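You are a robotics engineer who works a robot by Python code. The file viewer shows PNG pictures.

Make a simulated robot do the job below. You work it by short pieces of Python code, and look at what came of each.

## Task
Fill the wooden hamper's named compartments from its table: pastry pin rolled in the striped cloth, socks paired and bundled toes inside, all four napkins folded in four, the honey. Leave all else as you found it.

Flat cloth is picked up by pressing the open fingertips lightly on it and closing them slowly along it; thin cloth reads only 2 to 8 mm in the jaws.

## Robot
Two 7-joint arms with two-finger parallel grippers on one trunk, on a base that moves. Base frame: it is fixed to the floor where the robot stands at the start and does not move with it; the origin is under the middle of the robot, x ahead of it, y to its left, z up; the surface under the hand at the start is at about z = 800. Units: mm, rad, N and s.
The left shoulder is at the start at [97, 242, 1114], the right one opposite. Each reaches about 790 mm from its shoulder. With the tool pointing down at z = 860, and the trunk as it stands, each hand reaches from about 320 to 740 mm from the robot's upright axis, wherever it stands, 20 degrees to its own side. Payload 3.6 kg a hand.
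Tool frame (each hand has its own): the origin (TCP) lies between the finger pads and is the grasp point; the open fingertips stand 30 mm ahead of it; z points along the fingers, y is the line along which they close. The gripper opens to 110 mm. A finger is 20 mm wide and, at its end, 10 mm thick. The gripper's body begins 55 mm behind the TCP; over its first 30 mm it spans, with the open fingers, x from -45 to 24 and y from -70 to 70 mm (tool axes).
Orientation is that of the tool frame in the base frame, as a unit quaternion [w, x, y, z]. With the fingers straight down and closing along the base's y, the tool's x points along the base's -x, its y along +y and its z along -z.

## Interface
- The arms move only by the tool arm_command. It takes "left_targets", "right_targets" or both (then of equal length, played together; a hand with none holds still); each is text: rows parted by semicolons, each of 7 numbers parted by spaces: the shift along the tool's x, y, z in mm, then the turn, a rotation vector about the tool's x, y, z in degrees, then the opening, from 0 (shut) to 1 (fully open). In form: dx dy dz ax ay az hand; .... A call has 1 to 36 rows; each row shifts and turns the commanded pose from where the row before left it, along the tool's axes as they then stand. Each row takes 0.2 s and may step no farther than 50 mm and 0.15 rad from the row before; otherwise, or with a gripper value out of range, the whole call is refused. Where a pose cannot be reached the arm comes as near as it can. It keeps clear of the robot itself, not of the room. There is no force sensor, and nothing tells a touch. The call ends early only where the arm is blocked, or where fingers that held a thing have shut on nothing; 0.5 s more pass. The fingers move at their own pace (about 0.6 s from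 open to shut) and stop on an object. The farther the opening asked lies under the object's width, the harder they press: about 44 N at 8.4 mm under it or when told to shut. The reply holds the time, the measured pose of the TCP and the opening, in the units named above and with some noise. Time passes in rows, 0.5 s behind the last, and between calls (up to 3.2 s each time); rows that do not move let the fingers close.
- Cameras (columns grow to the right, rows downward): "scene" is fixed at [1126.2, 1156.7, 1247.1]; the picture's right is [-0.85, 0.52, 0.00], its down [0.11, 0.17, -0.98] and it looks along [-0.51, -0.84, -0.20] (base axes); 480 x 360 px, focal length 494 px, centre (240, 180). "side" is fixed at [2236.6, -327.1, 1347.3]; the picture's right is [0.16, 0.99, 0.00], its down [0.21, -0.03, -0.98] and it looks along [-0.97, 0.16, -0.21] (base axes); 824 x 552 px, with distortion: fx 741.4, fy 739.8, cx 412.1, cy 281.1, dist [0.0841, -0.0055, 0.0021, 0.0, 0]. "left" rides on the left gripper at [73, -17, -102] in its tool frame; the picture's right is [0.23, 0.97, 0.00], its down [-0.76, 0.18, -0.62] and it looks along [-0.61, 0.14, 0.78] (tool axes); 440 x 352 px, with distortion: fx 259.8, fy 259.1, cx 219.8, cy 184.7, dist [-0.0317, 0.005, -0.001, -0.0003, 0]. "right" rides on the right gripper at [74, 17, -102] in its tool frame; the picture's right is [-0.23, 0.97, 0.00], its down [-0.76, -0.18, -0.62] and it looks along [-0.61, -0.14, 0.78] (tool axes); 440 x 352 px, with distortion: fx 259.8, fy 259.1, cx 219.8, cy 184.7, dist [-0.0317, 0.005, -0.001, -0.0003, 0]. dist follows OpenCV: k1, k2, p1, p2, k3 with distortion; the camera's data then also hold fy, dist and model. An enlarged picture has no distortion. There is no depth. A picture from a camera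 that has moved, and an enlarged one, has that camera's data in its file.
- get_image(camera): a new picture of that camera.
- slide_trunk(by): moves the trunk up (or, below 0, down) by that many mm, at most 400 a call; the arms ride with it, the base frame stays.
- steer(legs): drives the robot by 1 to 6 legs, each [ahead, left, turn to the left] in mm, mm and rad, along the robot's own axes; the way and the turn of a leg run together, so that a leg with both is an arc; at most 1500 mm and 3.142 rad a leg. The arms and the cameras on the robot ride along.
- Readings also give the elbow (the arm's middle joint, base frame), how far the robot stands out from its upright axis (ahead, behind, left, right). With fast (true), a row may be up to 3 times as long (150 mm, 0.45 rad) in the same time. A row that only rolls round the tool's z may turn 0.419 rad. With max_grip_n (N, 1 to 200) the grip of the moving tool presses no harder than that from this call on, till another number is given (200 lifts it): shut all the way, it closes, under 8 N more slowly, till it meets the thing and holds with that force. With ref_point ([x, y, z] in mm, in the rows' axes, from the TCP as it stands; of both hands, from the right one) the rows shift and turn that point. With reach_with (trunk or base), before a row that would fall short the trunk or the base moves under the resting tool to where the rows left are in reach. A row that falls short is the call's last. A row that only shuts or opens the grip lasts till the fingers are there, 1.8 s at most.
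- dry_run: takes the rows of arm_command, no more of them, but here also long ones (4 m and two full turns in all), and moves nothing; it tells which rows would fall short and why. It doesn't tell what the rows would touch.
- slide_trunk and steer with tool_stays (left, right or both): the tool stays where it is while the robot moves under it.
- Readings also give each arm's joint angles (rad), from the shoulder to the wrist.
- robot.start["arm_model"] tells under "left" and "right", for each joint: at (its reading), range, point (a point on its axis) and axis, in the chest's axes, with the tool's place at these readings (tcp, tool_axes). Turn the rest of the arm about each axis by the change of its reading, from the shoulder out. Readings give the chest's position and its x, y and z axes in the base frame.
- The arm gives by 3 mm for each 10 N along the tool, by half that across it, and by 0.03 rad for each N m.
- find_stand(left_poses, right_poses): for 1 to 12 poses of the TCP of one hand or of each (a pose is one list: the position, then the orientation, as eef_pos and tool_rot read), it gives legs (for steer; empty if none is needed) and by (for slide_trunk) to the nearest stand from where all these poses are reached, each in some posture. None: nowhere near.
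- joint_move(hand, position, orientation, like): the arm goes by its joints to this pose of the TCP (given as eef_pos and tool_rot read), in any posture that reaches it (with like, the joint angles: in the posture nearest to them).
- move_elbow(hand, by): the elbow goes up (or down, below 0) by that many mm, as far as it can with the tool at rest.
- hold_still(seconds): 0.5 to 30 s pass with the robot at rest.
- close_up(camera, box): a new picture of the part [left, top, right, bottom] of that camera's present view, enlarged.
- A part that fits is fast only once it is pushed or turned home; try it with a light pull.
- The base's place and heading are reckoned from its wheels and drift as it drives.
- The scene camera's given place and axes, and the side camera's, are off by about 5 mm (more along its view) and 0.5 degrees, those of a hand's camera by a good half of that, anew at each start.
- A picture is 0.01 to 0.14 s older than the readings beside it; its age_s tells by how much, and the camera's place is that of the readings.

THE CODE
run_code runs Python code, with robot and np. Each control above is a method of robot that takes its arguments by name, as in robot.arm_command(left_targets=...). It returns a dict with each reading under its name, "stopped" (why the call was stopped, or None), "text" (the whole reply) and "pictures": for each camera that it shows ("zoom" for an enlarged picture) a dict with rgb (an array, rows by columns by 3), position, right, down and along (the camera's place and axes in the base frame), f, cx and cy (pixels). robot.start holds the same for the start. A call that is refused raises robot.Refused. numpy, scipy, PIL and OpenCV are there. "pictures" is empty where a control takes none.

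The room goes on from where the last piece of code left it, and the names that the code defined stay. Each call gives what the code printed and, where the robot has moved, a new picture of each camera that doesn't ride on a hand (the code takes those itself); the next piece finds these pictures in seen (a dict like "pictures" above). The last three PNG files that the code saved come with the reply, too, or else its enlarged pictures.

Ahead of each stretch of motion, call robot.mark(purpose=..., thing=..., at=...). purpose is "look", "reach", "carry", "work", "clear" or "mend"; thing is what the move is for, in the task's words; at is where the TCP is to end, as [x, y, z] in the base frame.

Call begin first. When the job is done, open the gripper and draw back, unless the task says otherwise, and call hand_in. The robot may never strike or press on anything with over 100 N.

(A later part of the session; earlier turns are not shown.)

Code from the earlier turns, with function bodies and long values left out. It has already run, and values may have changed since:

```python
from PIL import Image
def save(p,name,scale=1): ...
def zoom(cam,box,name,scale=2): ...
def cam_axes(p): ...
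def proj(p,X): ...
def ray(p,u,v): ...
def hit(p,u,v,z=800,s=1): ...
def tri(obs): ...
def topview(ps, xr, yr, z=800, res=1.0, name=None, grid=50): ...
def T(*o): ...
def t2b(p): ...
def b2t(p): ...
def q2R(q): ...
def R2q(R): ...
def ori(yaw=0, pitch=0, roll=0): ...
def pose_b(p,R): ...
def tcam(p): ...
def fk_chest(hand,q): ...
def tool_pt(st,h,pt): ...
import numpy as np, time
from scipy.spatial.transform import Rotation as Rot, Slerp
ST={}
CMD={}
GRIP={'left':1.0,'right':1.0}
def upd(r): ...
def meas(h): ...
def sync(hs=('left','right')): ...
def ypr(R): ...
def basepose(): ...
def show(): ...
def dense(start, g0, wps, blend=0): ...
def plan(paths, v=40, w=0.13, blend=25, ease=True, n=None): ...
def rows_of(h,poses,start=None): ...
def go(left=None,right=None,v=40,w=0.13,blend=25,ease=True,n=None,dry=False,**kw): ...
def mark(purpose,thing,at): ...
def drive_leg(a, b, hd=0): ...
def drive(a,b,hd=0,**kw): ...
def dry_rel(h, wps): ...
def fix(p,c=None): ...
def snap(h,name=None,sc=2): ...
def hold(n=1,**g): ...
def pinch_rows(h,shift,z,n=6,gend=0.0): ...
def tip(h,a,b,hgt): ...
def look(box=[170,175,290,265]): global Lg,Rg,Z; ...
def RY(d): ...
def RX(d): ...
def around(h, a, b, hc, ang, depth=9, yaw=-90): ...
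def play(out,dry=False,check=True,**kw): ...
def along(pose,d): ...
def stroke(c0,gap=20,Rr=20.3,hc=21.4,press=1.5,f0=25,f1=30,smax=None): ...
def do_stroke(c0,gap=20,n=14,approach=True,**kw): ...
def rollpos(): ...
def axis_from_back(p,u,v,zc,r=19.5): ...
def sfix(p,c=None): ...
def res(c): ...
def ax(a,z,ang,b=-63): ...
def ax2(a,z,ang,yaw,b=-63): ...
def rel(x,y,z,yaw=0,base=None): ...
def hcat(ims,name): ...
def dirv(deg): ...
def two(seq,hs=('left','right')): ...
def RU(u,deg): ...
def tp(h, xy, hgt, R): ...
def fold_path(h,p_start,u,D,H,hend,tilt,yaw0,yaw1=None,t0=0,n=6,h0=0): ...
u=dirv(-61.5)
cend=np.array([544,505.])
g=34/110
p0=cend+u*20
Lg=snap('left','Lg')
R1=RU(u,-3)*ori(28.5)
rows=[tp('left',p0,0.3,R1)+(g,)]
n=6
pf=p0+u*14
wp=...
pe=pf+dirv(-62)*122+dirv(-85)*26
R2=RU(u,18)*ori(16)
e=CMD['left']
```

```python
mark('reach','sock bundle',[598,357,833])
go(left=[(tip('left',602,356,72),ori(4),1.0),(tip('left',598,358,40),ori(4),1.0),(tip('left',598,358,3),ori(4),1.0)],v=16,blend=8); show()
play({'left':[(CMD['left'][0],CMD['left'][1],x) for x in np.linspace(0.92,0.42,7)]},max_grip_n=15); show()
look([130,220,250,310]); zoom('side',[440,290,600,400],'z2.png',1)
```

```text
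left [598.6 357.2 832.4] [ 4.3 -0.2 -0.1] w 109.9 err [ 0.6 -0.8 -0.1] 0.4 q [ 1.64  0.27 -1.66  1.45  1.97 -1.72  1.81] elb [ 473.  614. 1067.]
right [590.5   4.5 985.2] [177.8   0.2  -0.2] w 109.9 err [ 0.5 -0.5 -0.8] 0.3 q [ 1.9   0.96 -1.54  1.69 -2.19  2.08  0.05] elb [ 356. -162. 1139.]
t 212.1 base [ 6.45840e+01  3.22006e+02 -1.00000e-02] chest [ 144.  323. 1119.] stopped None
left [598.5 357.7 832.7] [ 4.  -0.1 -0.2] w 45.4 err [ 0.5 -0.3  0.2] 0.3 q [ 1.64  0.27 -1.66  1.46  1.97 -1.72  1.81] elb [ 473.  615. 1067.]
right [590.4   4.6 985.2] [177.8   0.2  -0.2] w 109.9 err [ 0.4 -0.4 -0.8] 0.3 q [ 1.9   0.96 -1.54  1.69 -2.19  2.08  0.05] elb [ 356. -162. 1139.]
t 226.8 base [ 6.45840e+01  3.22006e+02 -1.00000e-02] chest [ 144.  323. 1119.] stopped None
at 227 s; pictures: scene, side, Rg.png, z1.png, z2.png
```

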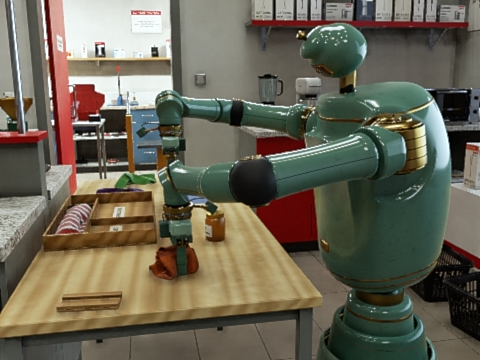

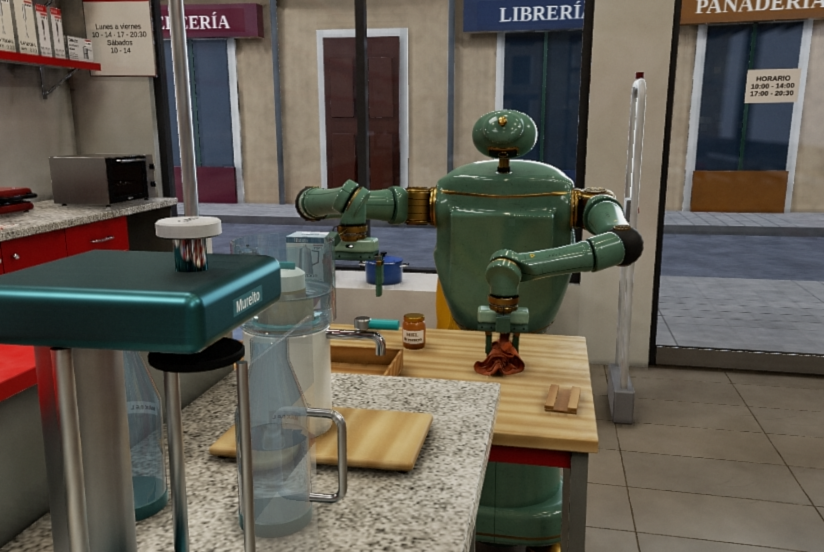

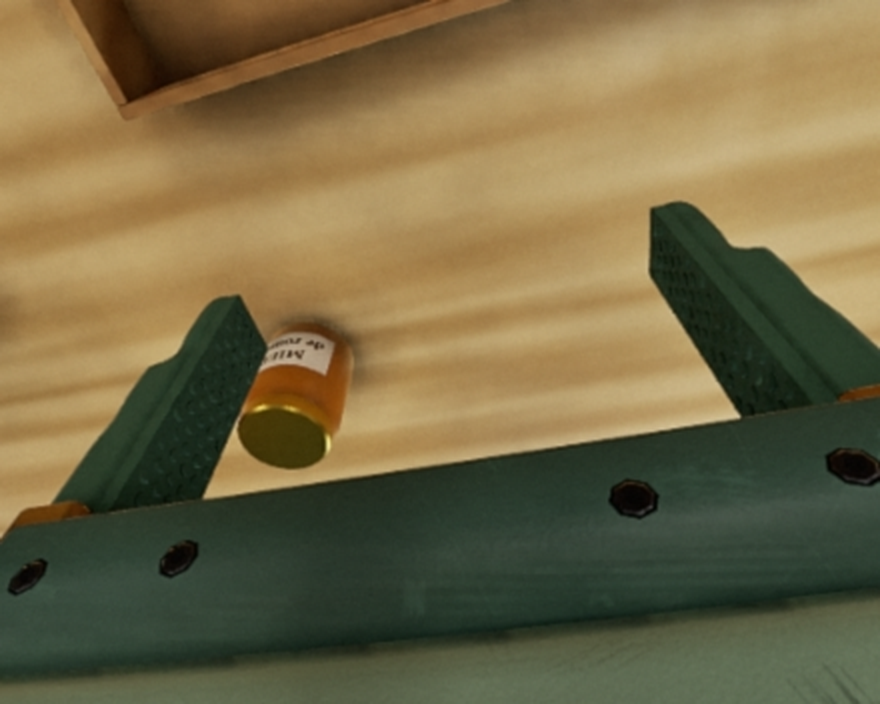

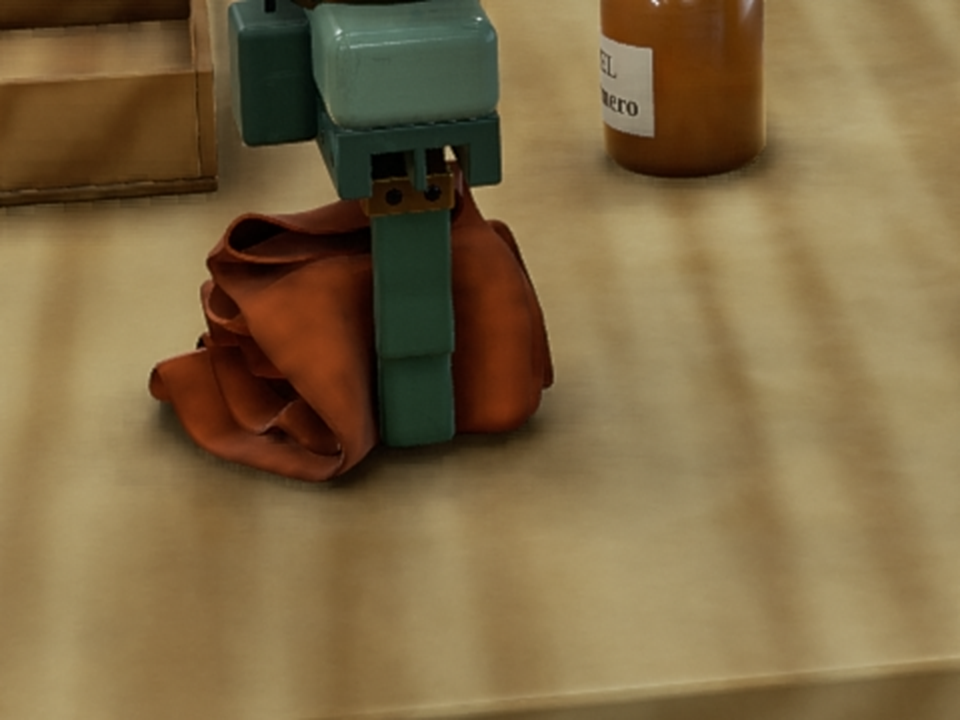

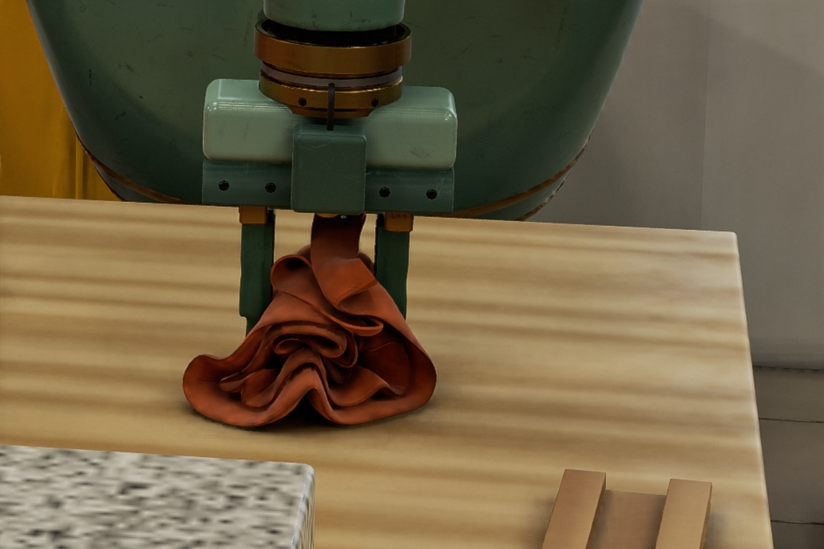

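```python
mark('carry','sock bundle',[742,35,842])
play({'left':[(CMD['left'][0]+[0,0,0.5],CMD['left'][1],0.33),(CMD['left'][0]+[0,0,1.0],CMD['left'][1],0.28)]},max_grip_n=200)
go(left=[(tip('left',598,358,30),)],v=15); show()
look([130,200,250,310]); zoom('side',[440,280,600,400],'z2.png',1)
```

```text
left [598.9 357.5 859.1] [ 4.  -0.2 -0.3] w 30.5 err [ 0.9 -0.5 -0.4] 0.3 q [ 1.7   0.28 -1.65  1.48  2.04 -1.75  1.83] elb [ 474.  617. 1084.]
right [590.7   4.4 985.2] [177.8   0.2  -0.2] w 109.9 err [ 0.7 -0.6 -0.8] 0.3 q [ 1.9   0.96 -1.54  1.69 -2.19  2.08  0.05] elb [ 356. -162. 1139.]
t 228.9 base [ 6.45840e+01  3.22006e+02 -1.00000e-02] chest [ 144.  323. 1119.] stopped None
at 229 s; pictures: scene, side, Rg.png, z1.png, z2.png
```

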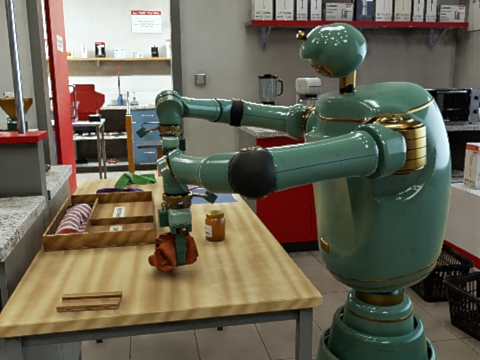

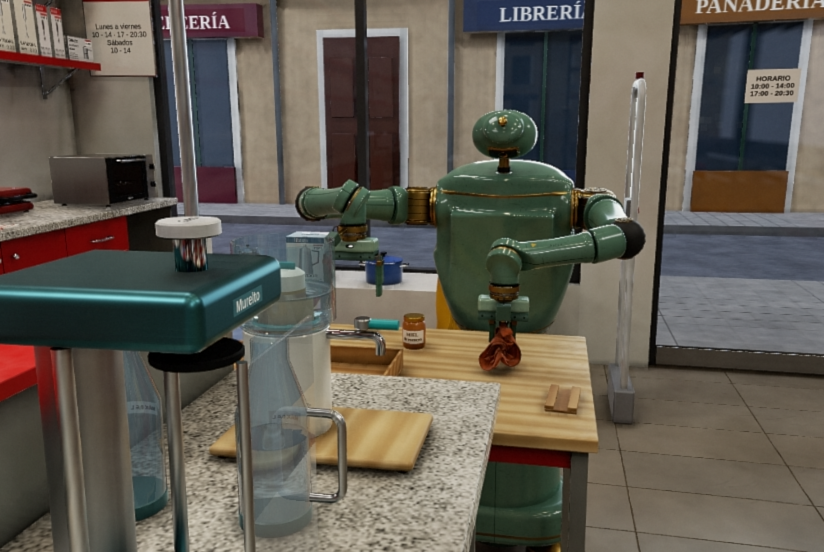

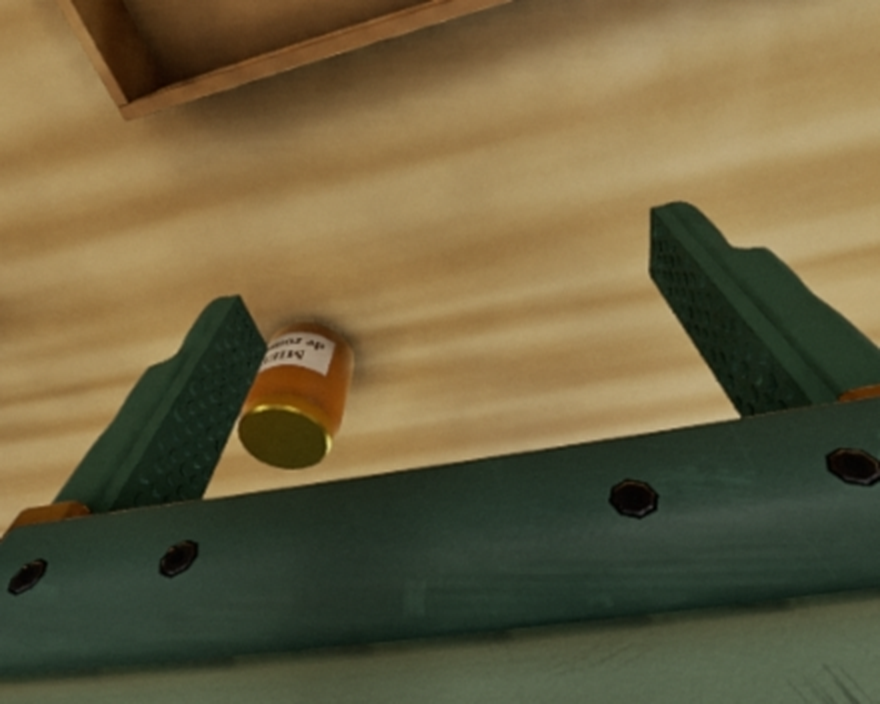

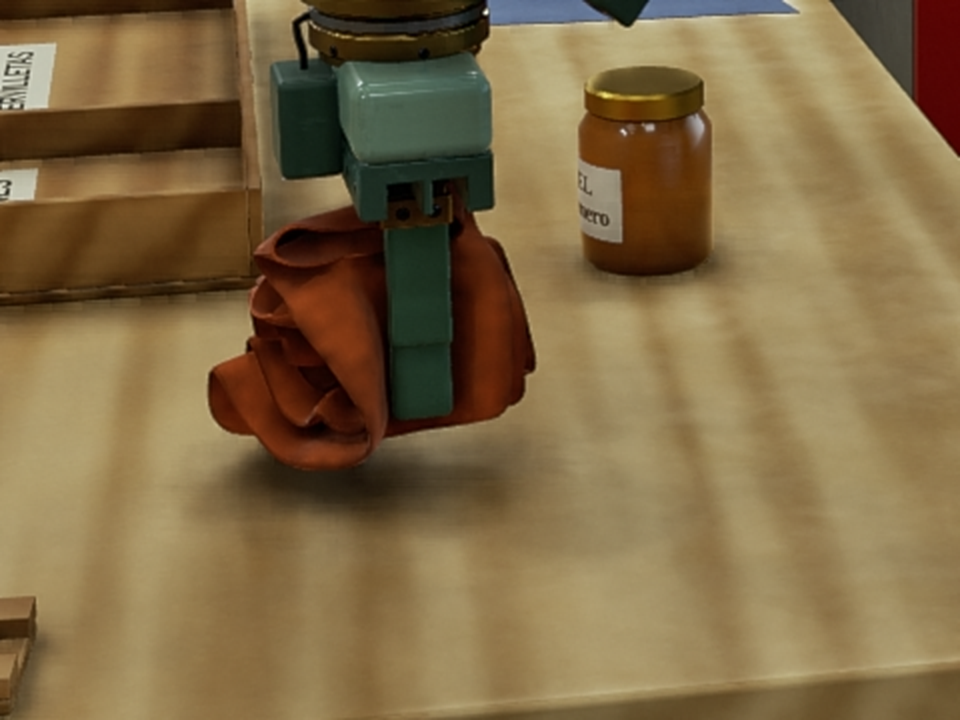

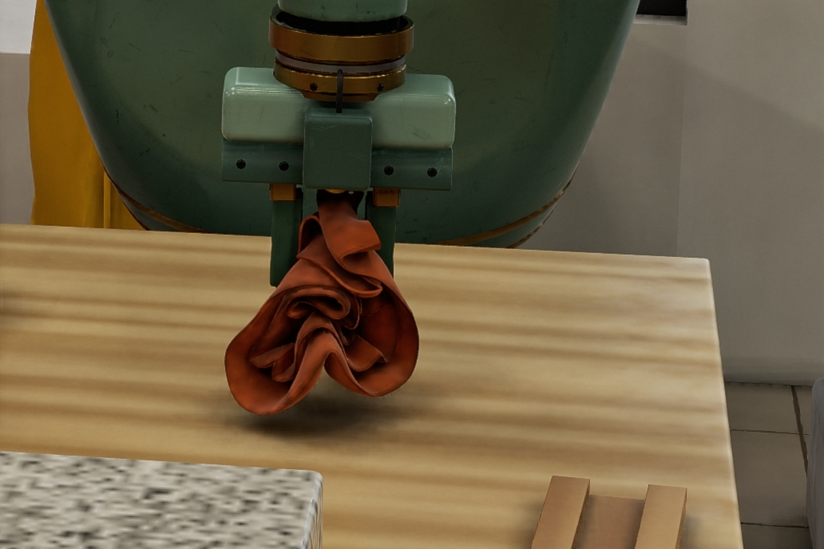

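```python
go(left=[(tip('left',620,375,115),ori(0))],v=30)
drive(110,-75,0); show()
Lg=snap('left','Lg'); Rg=snap('right','Rg'); zoom('scene',[60,150,190,250],'z1.png',2)
```

```text
left [662.4 -18.3 943.5] [ 0.7 -0.2 -0.3] w 30.5 err [0. 0. 0.] 0.0 q [ 1.85  0.3  -1.59  1.43  2.25 -1.92  1.77] elb [ 515.  232. 1130.]
right [ 634.7 -388.4  984.8] [178.1   0.2  -0.2] w 109.9 err [0. 0. 0.] 0.0 q [ 1.91  0.96 -1.54  1.69 -2.19  2.09  0.05] elb [ 401. -556. 1138.]
t 244.7 base [ 1.08333e+02 -6.99980e+01 -1.30000e-02] chest [ 187.  -73. 1117.] stopped None
at 245 s; pictures: scene, side, Lg.png, Rg.png, z1.png
```

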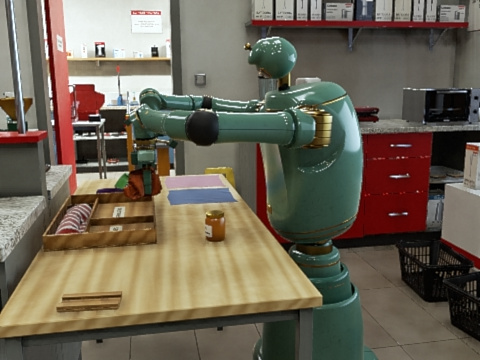

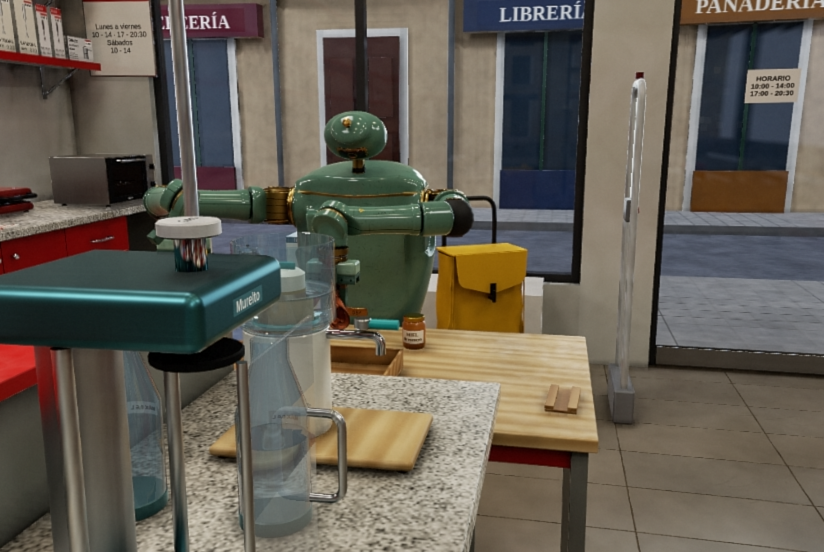

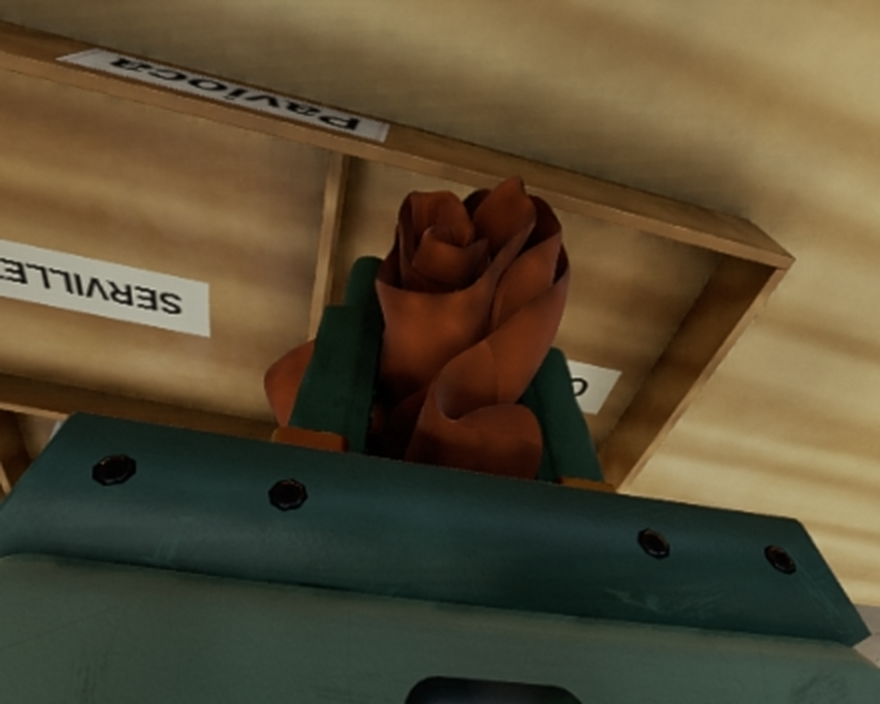

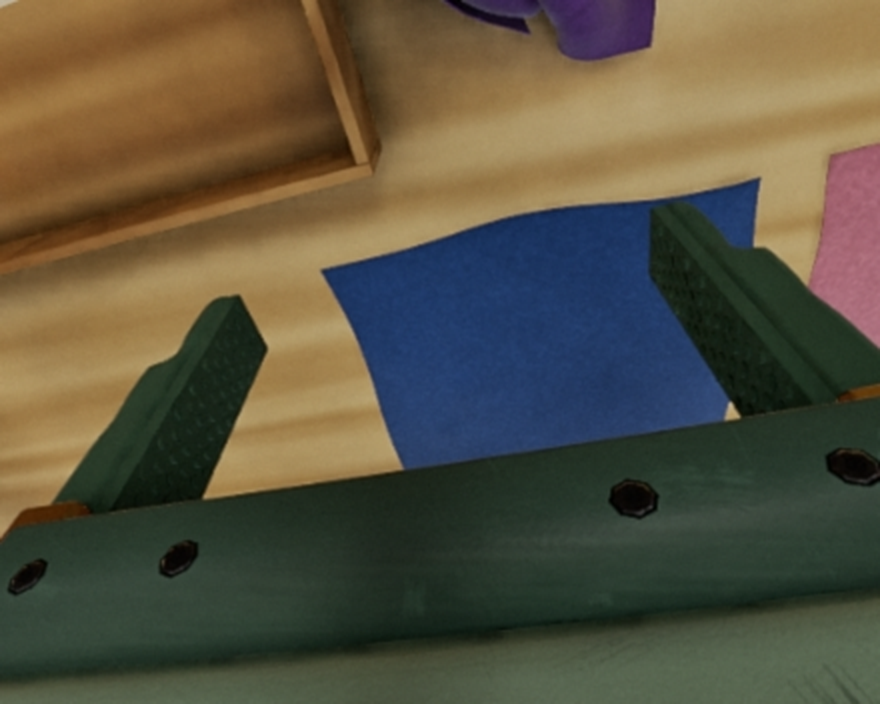

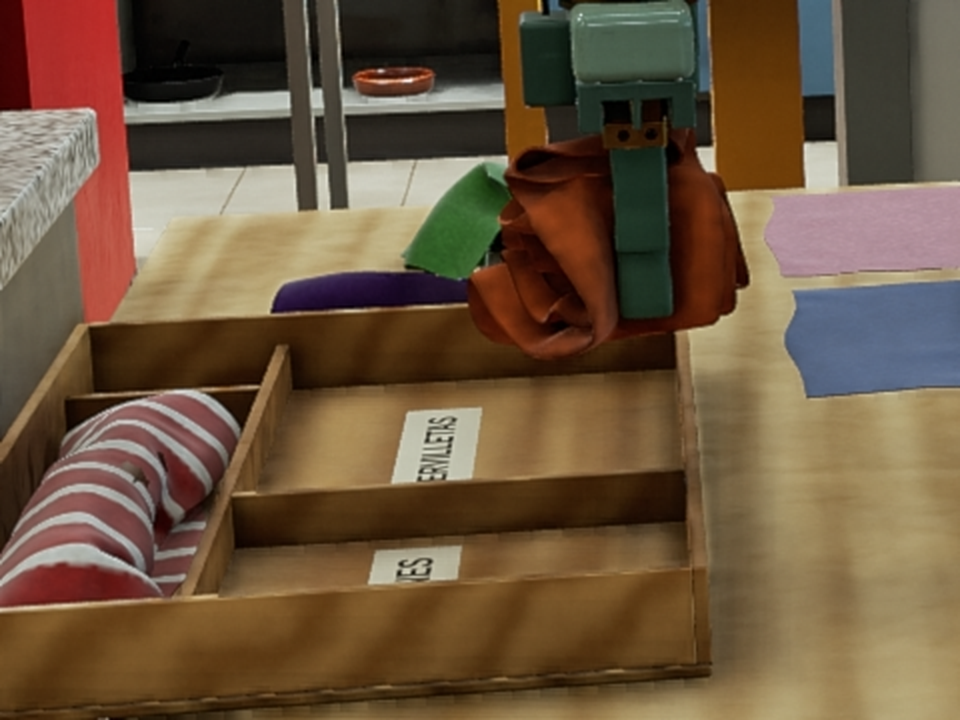

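```python
c1=hit(Lg,795,259,845,2); print(c1.round(1),hit(Lg,340,160,831,2).round(1),'near-right',hit(Rg,372,174,845,2).round(1),'blue',[hit(Rg,u,v,801,2).round(1) for u,v in((321,270),(760,178),(831,155))])
tx=c1[0]+88; ty=c1[1]-7-68
go(left=[(tip('left',tx-10,ty-10,100),ori(2)),(tip('left',tx,ty,55),ori(4)),(tip('left',tx,ty,10),ori(4))],v=28,blend=15); show()
mark('clear','sock bundle',[tx-20,ty,960])
play({'left':[(CMD['left'][0]+[0,0,dz],CMD['left'][1],x) for dz,x in ((0.5,0.4),(1,0.55),(2,0.7),(4,0.8),(8,0.85))]})
go(left=[(tip('left',tx,ty,70),None,0.85),(tip('left',tx-25,ty-5,135),None,0.85)],v=28); show()
Lg=snap('left','Lg'); zoom('scene',[60,180,160,255],'z1.png',2); zoom('side',[310,320,420,390],'z2.png',1)
```

```text
[645.7 134.4 845. ] [655.9 -60.6 831. ] near-right [ 633.6 -355.8  845. ] blue [array([ 574.9, -297.8,  801. ]), array([ 567.5, -546.8,  801. ]), array([ 571.1, -582. ,  801. ])]
left [733.3  60.1 840.2] [ 3.9  0.  -0.1] w 30.5 err [-0.4  0.7  0.7] 0.2 q [ 1.62  0.34 -1.55  1.1   1.99 -1.77  1.4 ] elb [ 509.  241. 1063.]
right [ 634.4 -388.1  985.2] [178.1   0.2  -0.2] w 109.9 err [-0.2  0.3  0.4] 0.0 q [ 1.91  0.96 -1.54  1.69 -2.19  2.09  0.05] elb [ 401. -556. 1138.]
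t 246.7 base [ 1.08299e+02 -6.99040e+01 -1.30000e-02] chest [ 187.  -72. 1117.] stopped None
left [708.3  54.7 965.4] [ 4.   0.  -0.2] w 93.4 err [-0.4  0.3  0.9] 0.2 q [ 1.86  0.41 -1.55  1.3   2.28 -2.    1.63] elb [ 507.  262. 1136.]
right [ 634.5 -388.1  985. ] [178.1   0.2  -0.2] w 109.9 err [-0.1  0.4  0.2] 0.0 q [ 1.91  0.96 -1.54  1.69 -2.19  2.09  0.05] elb [ 401. -556. 1138.]
t 249.9 base [ 1.08299e+02 -6.99040e+01 -1.30000e-02] chest [ 187.  -72. 1117.] stopped None
at 250 s; pictures: scene, side, Lg.png, z1.png, z2.png
```

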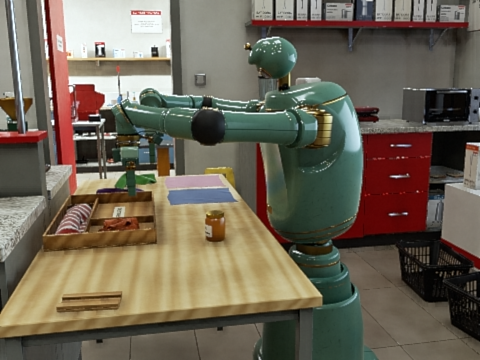

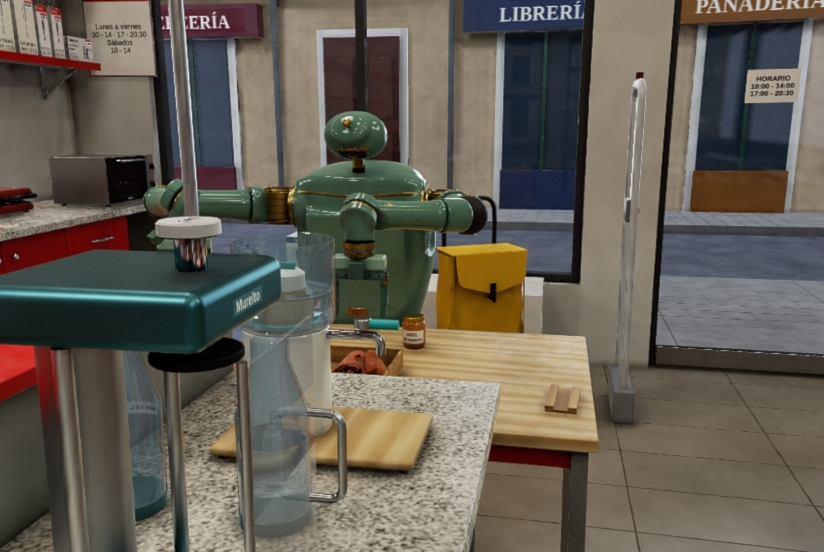

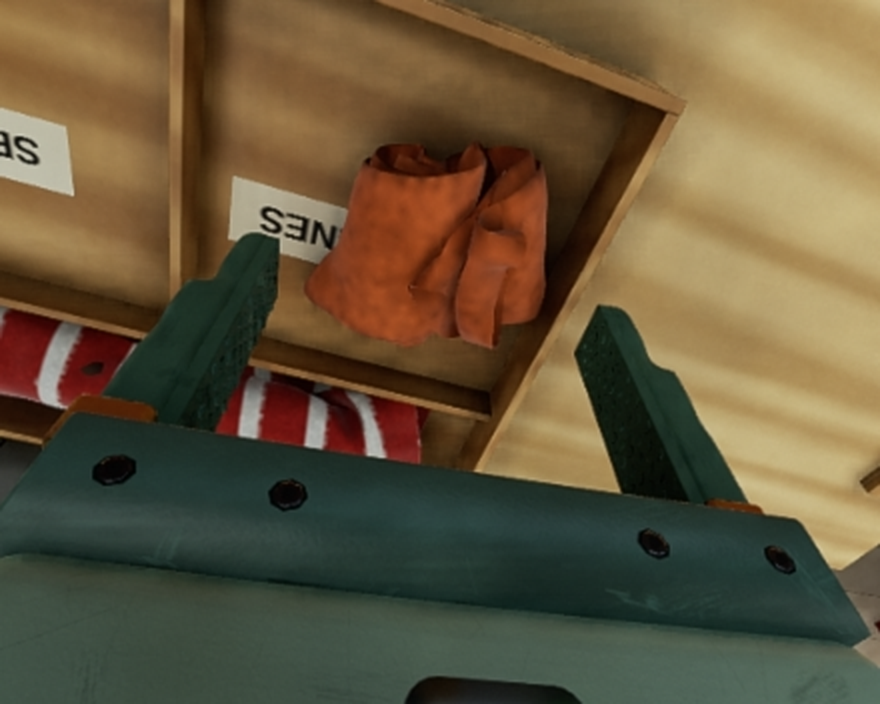

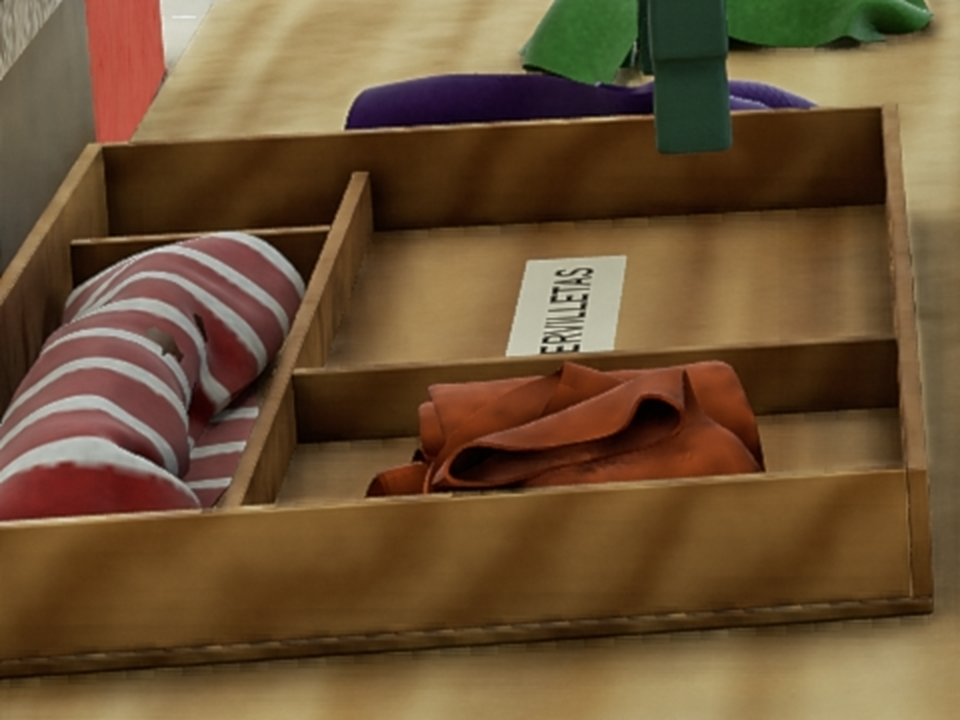

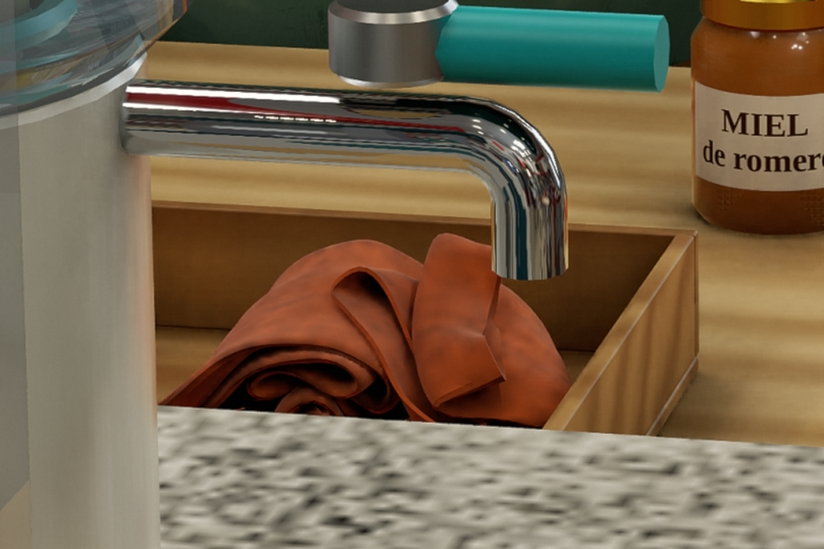

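```python
def dry_at(base,paths):
    # test table-frame poses as if the robot stood at base (a,b,heading)
    b0=basepose(); Rz=Rot.from_euler('z',b0[2]-base[2]); a={}
    for h,wp in paths.items():
        poses=[(Rz.apply(np.array(w[0],float)-[base[0],base[1],0])+[b0[0],b0[1],0],Rz*w[1],1.0) for w in wp]
        a[h+'_targets']='; '.join(rows_of(h,poses))
    return robot.dry_run(**a)['text'].replace('with reach_with the robot looks for a place from which the rows are in reach','')
for A in (20,40):
    base=(A,-420,0); u=dirv(0)
    P={h:[tp(h,(450,b),150,ori(y)),tp(h,(350,b),40,ori(y)),tp(h,(350,b),0,ori(y))]+fold_path(h,(363,b),u,187,70,10,32,y) for h,b,y in(('left',-320,-90),('right',-517,90))}
    print(A,dry_at(base,P))
    u=dirv(90)
    print(' fold2 L from right',dry_at(base,{'left':[tp('left',(520,-500),100,ori(0)),tp('left',(520,-527),0,ori(0))]+fold_path('left',(520,-512),u,187,70,12,55,0)}))
    u=dirv(-90)
    print(' fold2 R from left',dry_at(base,{'right':[tp('right',(520,-330),100,ori(180)),tp('right',(520,-307),0,ori(180))]+fold_path('right',(520,-322),u,187,70,12,55,180)}))
    print(' place',dry_at(base,{'left':[tp('left',(520,-310),100,ori(0)),tp('left',(730,-200),150,ori(0)),tp('left',(730,-100),12,ori(0))]}))
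```

```text
20 every row is in reach
 fold2 L from right every row is in reach
 fold2 R from left right hand would fall short: row 1, 2, 3 (row 1: the arm would meet the other arm; short by 39.0 mm and 0.0 rad; another posture of the arm reaches the last pose; )
 place left hand would fall short: row 2, 3 (row 2: the arm is stretched; short by 15.0 mm and 0.0 rad; the last pose is in reach with the trunk moved by -150.0 mm; )
40 every row is in reach
 fold2 L from right every row is in reach
 fold2 R from left right hand would fall short: row 1, 2, 3 (row 1: the arm would meet the other arm; short by 26.0 mm and 0.0 rad; another posture of the arm reaches the last pose; )
 place every row is in reach
at 250 s; pictures: scene, side
```

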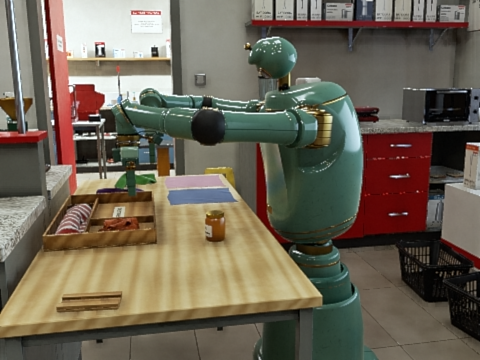

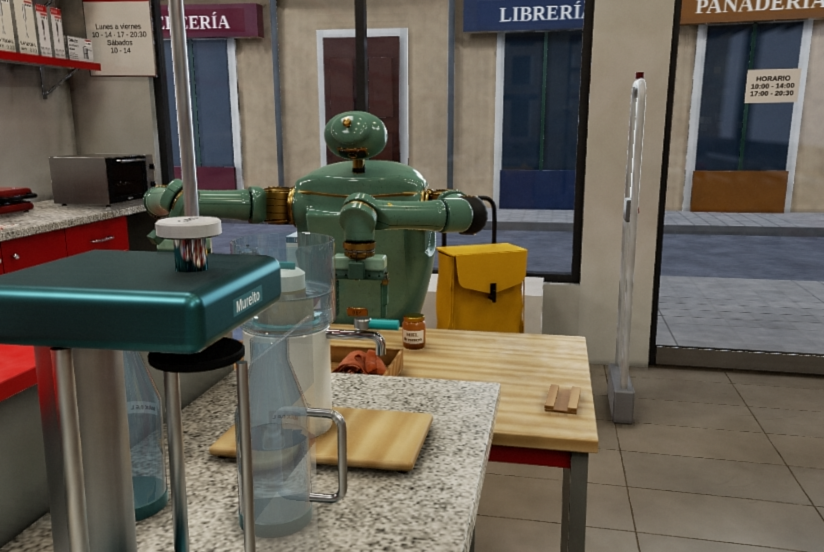

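```python
import inspect
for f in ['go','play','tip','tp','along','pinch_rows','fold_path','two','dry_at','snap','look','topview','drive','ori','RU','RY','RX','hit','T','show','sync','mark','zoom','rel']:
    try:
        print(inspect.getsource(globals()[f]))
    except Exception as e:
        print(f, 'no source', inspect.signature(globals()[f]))
show()
print(basepose())
```

```text
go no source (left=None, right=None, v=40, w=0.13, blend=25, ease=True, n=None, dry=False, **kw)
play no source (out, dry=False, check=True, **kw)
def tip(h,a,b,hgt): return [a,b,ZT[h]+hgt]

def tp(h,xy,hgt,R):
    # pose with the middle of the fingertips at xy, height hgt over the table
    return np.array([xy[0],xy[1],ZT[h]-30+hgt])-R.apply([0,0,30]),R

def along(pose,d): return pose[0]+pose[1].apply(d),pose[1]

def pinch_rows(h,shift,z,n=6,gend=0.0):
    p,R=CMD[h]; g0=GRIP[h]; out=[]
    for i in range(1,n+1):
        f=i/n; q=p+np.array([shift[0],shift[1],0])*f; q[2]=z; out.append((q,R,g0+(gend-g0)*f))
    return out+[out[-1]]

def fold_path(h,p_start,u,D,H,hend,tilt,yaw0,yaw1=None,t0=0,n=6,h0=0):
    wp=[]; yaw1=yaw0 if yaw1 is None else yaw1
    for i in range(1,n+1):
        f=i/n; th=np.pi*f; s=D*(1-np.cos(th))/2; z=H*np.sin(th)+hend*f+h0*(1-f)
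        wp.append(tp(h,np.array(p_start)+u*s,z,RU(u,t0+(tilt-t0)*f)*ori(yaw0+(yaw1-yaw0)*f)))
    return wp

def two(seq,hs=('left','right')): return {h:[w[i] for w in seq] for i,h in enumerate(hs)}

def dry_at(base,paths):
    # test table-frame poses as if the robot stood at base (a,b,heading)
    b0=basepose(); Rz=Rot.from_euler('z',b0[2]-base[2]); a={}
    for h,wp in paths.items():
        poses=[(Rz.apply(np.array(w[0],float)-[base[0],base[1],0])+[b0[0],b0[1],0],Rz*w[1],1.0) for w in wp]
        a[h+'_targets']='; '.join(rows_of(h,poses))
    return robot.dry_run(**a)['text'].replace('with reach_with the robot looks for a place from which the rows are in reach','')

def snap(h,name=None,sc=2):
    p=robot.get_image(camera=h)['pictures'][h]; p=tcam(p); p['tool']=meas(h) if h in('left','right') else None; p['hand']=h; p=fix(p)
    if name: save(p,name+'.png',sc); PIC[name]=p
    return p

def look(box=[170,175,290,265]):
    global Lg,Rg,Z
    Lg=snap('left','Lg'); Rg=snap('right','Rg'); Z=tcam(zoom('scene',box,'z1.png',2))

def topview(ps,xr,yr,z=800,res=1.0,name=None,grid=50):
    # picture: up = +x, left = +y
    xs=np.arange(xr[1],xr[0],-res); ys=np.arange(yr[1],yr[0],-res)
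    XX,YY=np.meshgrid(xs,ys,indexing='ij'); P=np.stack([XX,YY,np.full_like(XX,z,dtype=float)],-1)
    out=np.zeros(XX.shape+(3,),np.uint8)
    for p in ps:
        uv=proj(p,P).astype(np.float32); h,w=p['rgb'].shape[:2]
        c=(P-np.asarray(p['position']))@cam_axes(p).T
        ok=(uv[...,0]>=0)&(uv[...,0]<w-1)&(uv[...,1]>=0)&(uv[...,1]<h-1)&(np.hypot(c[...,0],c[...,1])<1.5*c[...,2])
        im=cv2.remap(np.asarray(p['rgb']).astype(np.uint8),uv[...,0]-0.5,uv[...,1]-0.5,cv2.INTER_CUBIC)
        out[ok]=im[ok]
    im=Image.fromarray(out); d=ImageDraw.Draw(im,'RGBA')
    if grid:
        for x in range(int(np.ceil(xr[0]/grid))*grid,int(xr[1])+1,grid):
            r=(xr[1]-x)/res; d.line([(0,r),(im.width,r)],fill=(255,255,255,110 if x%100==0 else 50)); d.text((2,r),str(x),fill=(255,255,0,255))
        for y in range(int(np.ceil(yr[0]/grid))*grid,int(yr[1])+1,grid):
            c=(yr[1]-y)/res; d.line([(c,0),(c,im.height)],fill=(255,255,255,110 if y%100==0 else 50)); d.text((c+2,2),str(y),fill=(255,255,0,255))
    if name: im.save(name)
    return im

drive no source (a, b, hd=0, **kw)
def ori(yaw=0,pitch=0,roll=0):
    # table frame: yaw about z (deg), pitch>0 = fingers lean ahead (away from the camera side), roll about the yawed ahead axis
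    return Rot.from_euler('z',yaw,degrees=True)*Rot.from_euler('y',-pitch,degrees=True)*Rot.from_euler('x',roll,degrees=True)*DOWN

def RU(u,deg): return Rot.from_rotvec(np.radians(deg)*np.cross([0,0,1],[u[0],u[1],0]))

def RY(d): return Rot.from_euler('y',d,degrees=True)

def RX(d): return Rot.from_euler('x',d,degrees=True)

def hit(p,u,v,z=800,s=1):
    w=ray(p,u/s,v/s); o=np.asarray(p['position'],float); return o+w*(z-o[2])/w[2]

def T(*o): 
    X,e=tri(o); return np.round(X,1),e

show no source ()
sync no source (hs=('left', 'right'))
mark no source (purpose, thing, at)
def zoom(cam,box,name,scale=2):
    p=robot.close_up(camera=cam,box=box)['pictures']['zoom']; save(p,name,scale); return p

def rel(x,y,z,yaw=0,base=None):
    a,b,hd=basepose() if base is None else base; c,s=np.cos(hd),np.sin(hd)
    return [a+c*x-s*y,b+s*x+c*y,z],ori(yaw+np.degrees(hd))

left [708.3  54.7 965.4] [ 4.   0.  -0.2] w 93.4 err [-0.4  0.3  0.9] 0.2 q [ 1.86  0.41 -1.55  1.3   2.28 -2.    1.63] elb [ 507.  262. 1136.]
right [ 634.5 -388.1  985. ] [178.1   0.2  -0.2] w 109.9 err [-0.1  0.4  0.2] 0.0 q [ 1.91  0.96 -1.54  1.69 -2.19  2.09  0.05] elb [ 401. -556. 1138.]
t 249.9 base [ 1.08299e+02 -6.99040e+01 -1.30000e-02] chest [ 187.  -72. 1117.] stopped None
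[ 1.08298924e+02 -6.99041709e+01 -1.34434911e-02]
at 250 s; pictures: none, as the robot has not moved
```

```python
Lg=snap('left','Lg'); Rg=snap('right','Rg')
Z=sfix(tcam(zoom('scene',[85,155,260,235],'z1.png',2)))
topview([Rg],(280,950),(-850,-200),800,1.0,'tv.png')
Image.open('Rg.png').save('Rg2.png')
Image.open('z1.png').save('z2.png')
```

```text
at 250 s; pictures: tv.png, Rg2.png, z2.png
```

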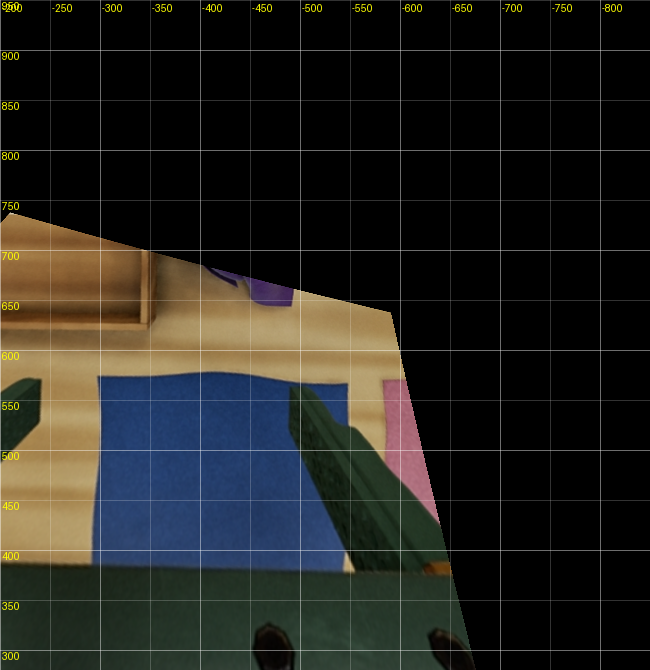

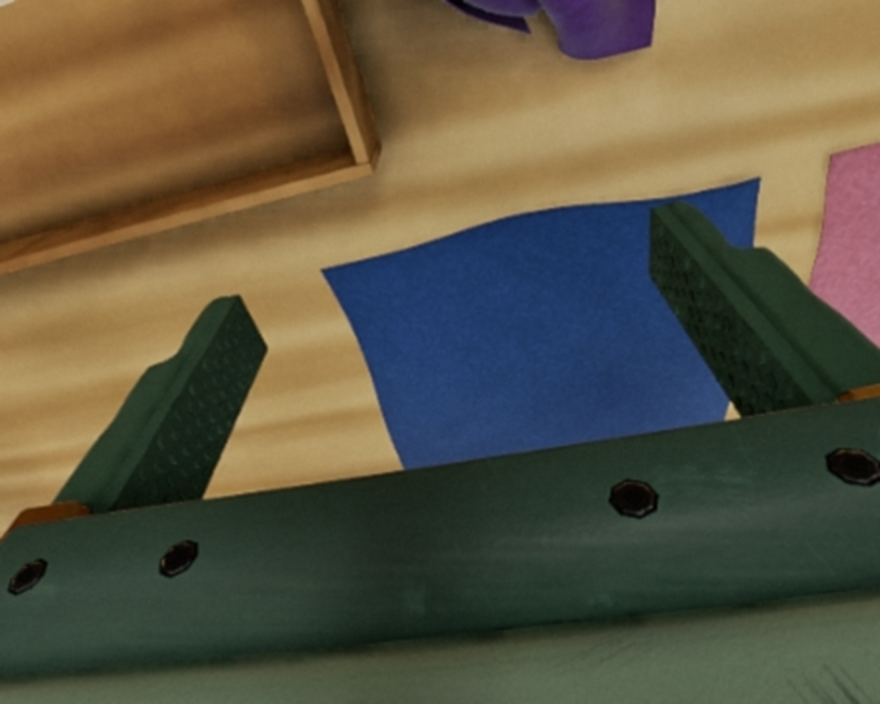

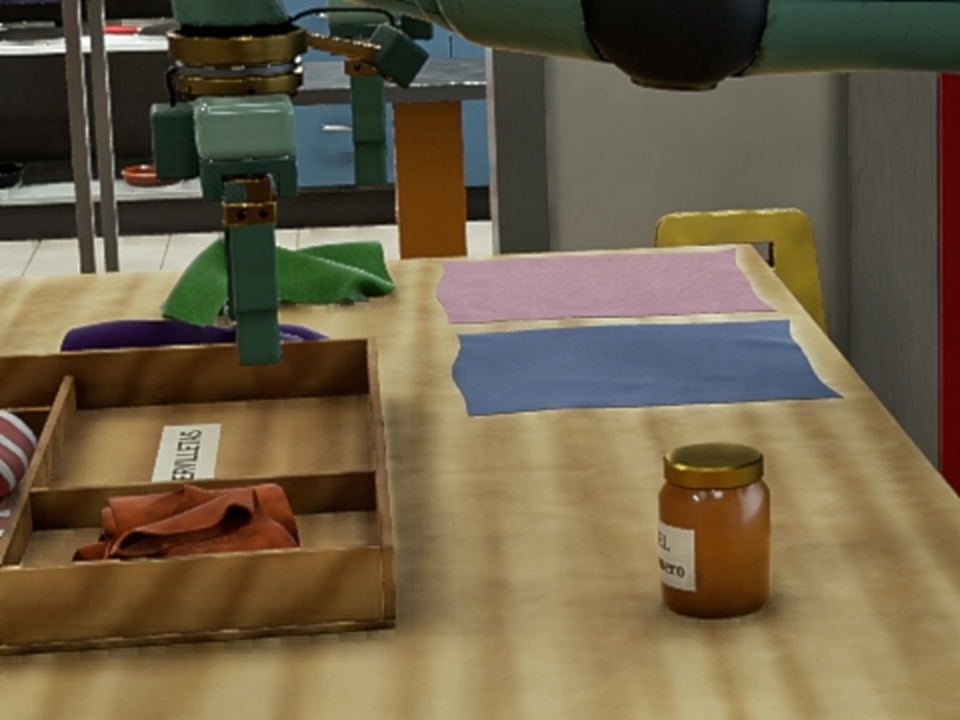

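```python
for nm,pts in {'blue':[(470,415),(841,398),(790,320),(458,335)],'pink':[(450,323),(776,311),(735,250),(442,262)]}.items():
    print(nm,[np.round(hit(Z,u,v,801,2)[:2]) for u,v in pts])
print([np.round(hit(Rg,u,v,801,2)[:2],1) for u,v in [(322,269),(760,178),(830,156)]])
print(np.round(hit(Z,367,339,845,2)), np.round(hit(Rg,372,168,845,2)))
print(CMD, GRIP)
```

```text
blue [array([ 583., -294.]), array([ 331., -287.]), array([ 321., -545.]), array([ 578., -548.])]
pink [array([ 581., -593.]), array([ 327., -581.]), array([ 319., -846.]), array([ 576., -848.])]
[array([ 575.1, -298.4]), array([ 567.1, -546.7]), array([ 570.3, -581.6])]
[ 648. -347.  845.] [ 636. -356.  845.]
{'left': (array([708.66372985,  54.432048  , 964.5       ]), Rotation.from_matrix(array([[-0.99756405, -0.06975647,  0.        ],
                            [-0.06975647,  0.99756405,  0.        ],
                            [-0.        ,  0.        , -1.        ]]))), 'right': (array([ 634.66508876, -388.44325855,  984.8       ]), Rotation.from_matrix(array([[ 0.99941868, -0.03399259, -0.00261012],
                            [-0.03398301, -0.99941581,  0.00363354],
                            [-0.0027321 , -0.00354273, -0.99998999]])))} {'left': 0.85, 'right': 1.0}
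at 250 s; pictures: none, as the robot has not moved
```

```python
mark('reach','blue napkin',[345,-320,860])
drive(40,-420,0)
show()
Lg=snap('left','Lg'); Rg=snap('right','Rg')
Z=sfix(tcam(zoom('scene',[85,155,260,235],'z1.png',2)))
topview([Rg,Lg],(280,950),(-900,-100),800,1.0,'tv.png')
hcat([Image.open('Lg.png'),Image.open('Rg.png')],'h.png')
```

```text
left [ 639.7 -286.   965. ] [ 5.3 -0.   0.2] w 93.4 err [0. 0. 0.] 0.0 q [ 1.86  0.4  -1.55  1.29  2.28 -2.    1.64] elb [ 433.  -83. 1136.]
right [ 575.6 -730.   985.2] [179.5   0.   -0.2] w 109.9 err [0. 0. 0.] 0.0 q [ 1.91  0.96 -1.54  1.69 -2.19  2.09  0.05] elb [ 346. -903. 1138.]
t 252.9 base [ 4.34080e+01 -4.28145e+02  1.10000e-02] chest [ 121. -425. 1117.] stopped None
at 253 s; pictures: scene, side, z1.png, tv.png, h.png
```

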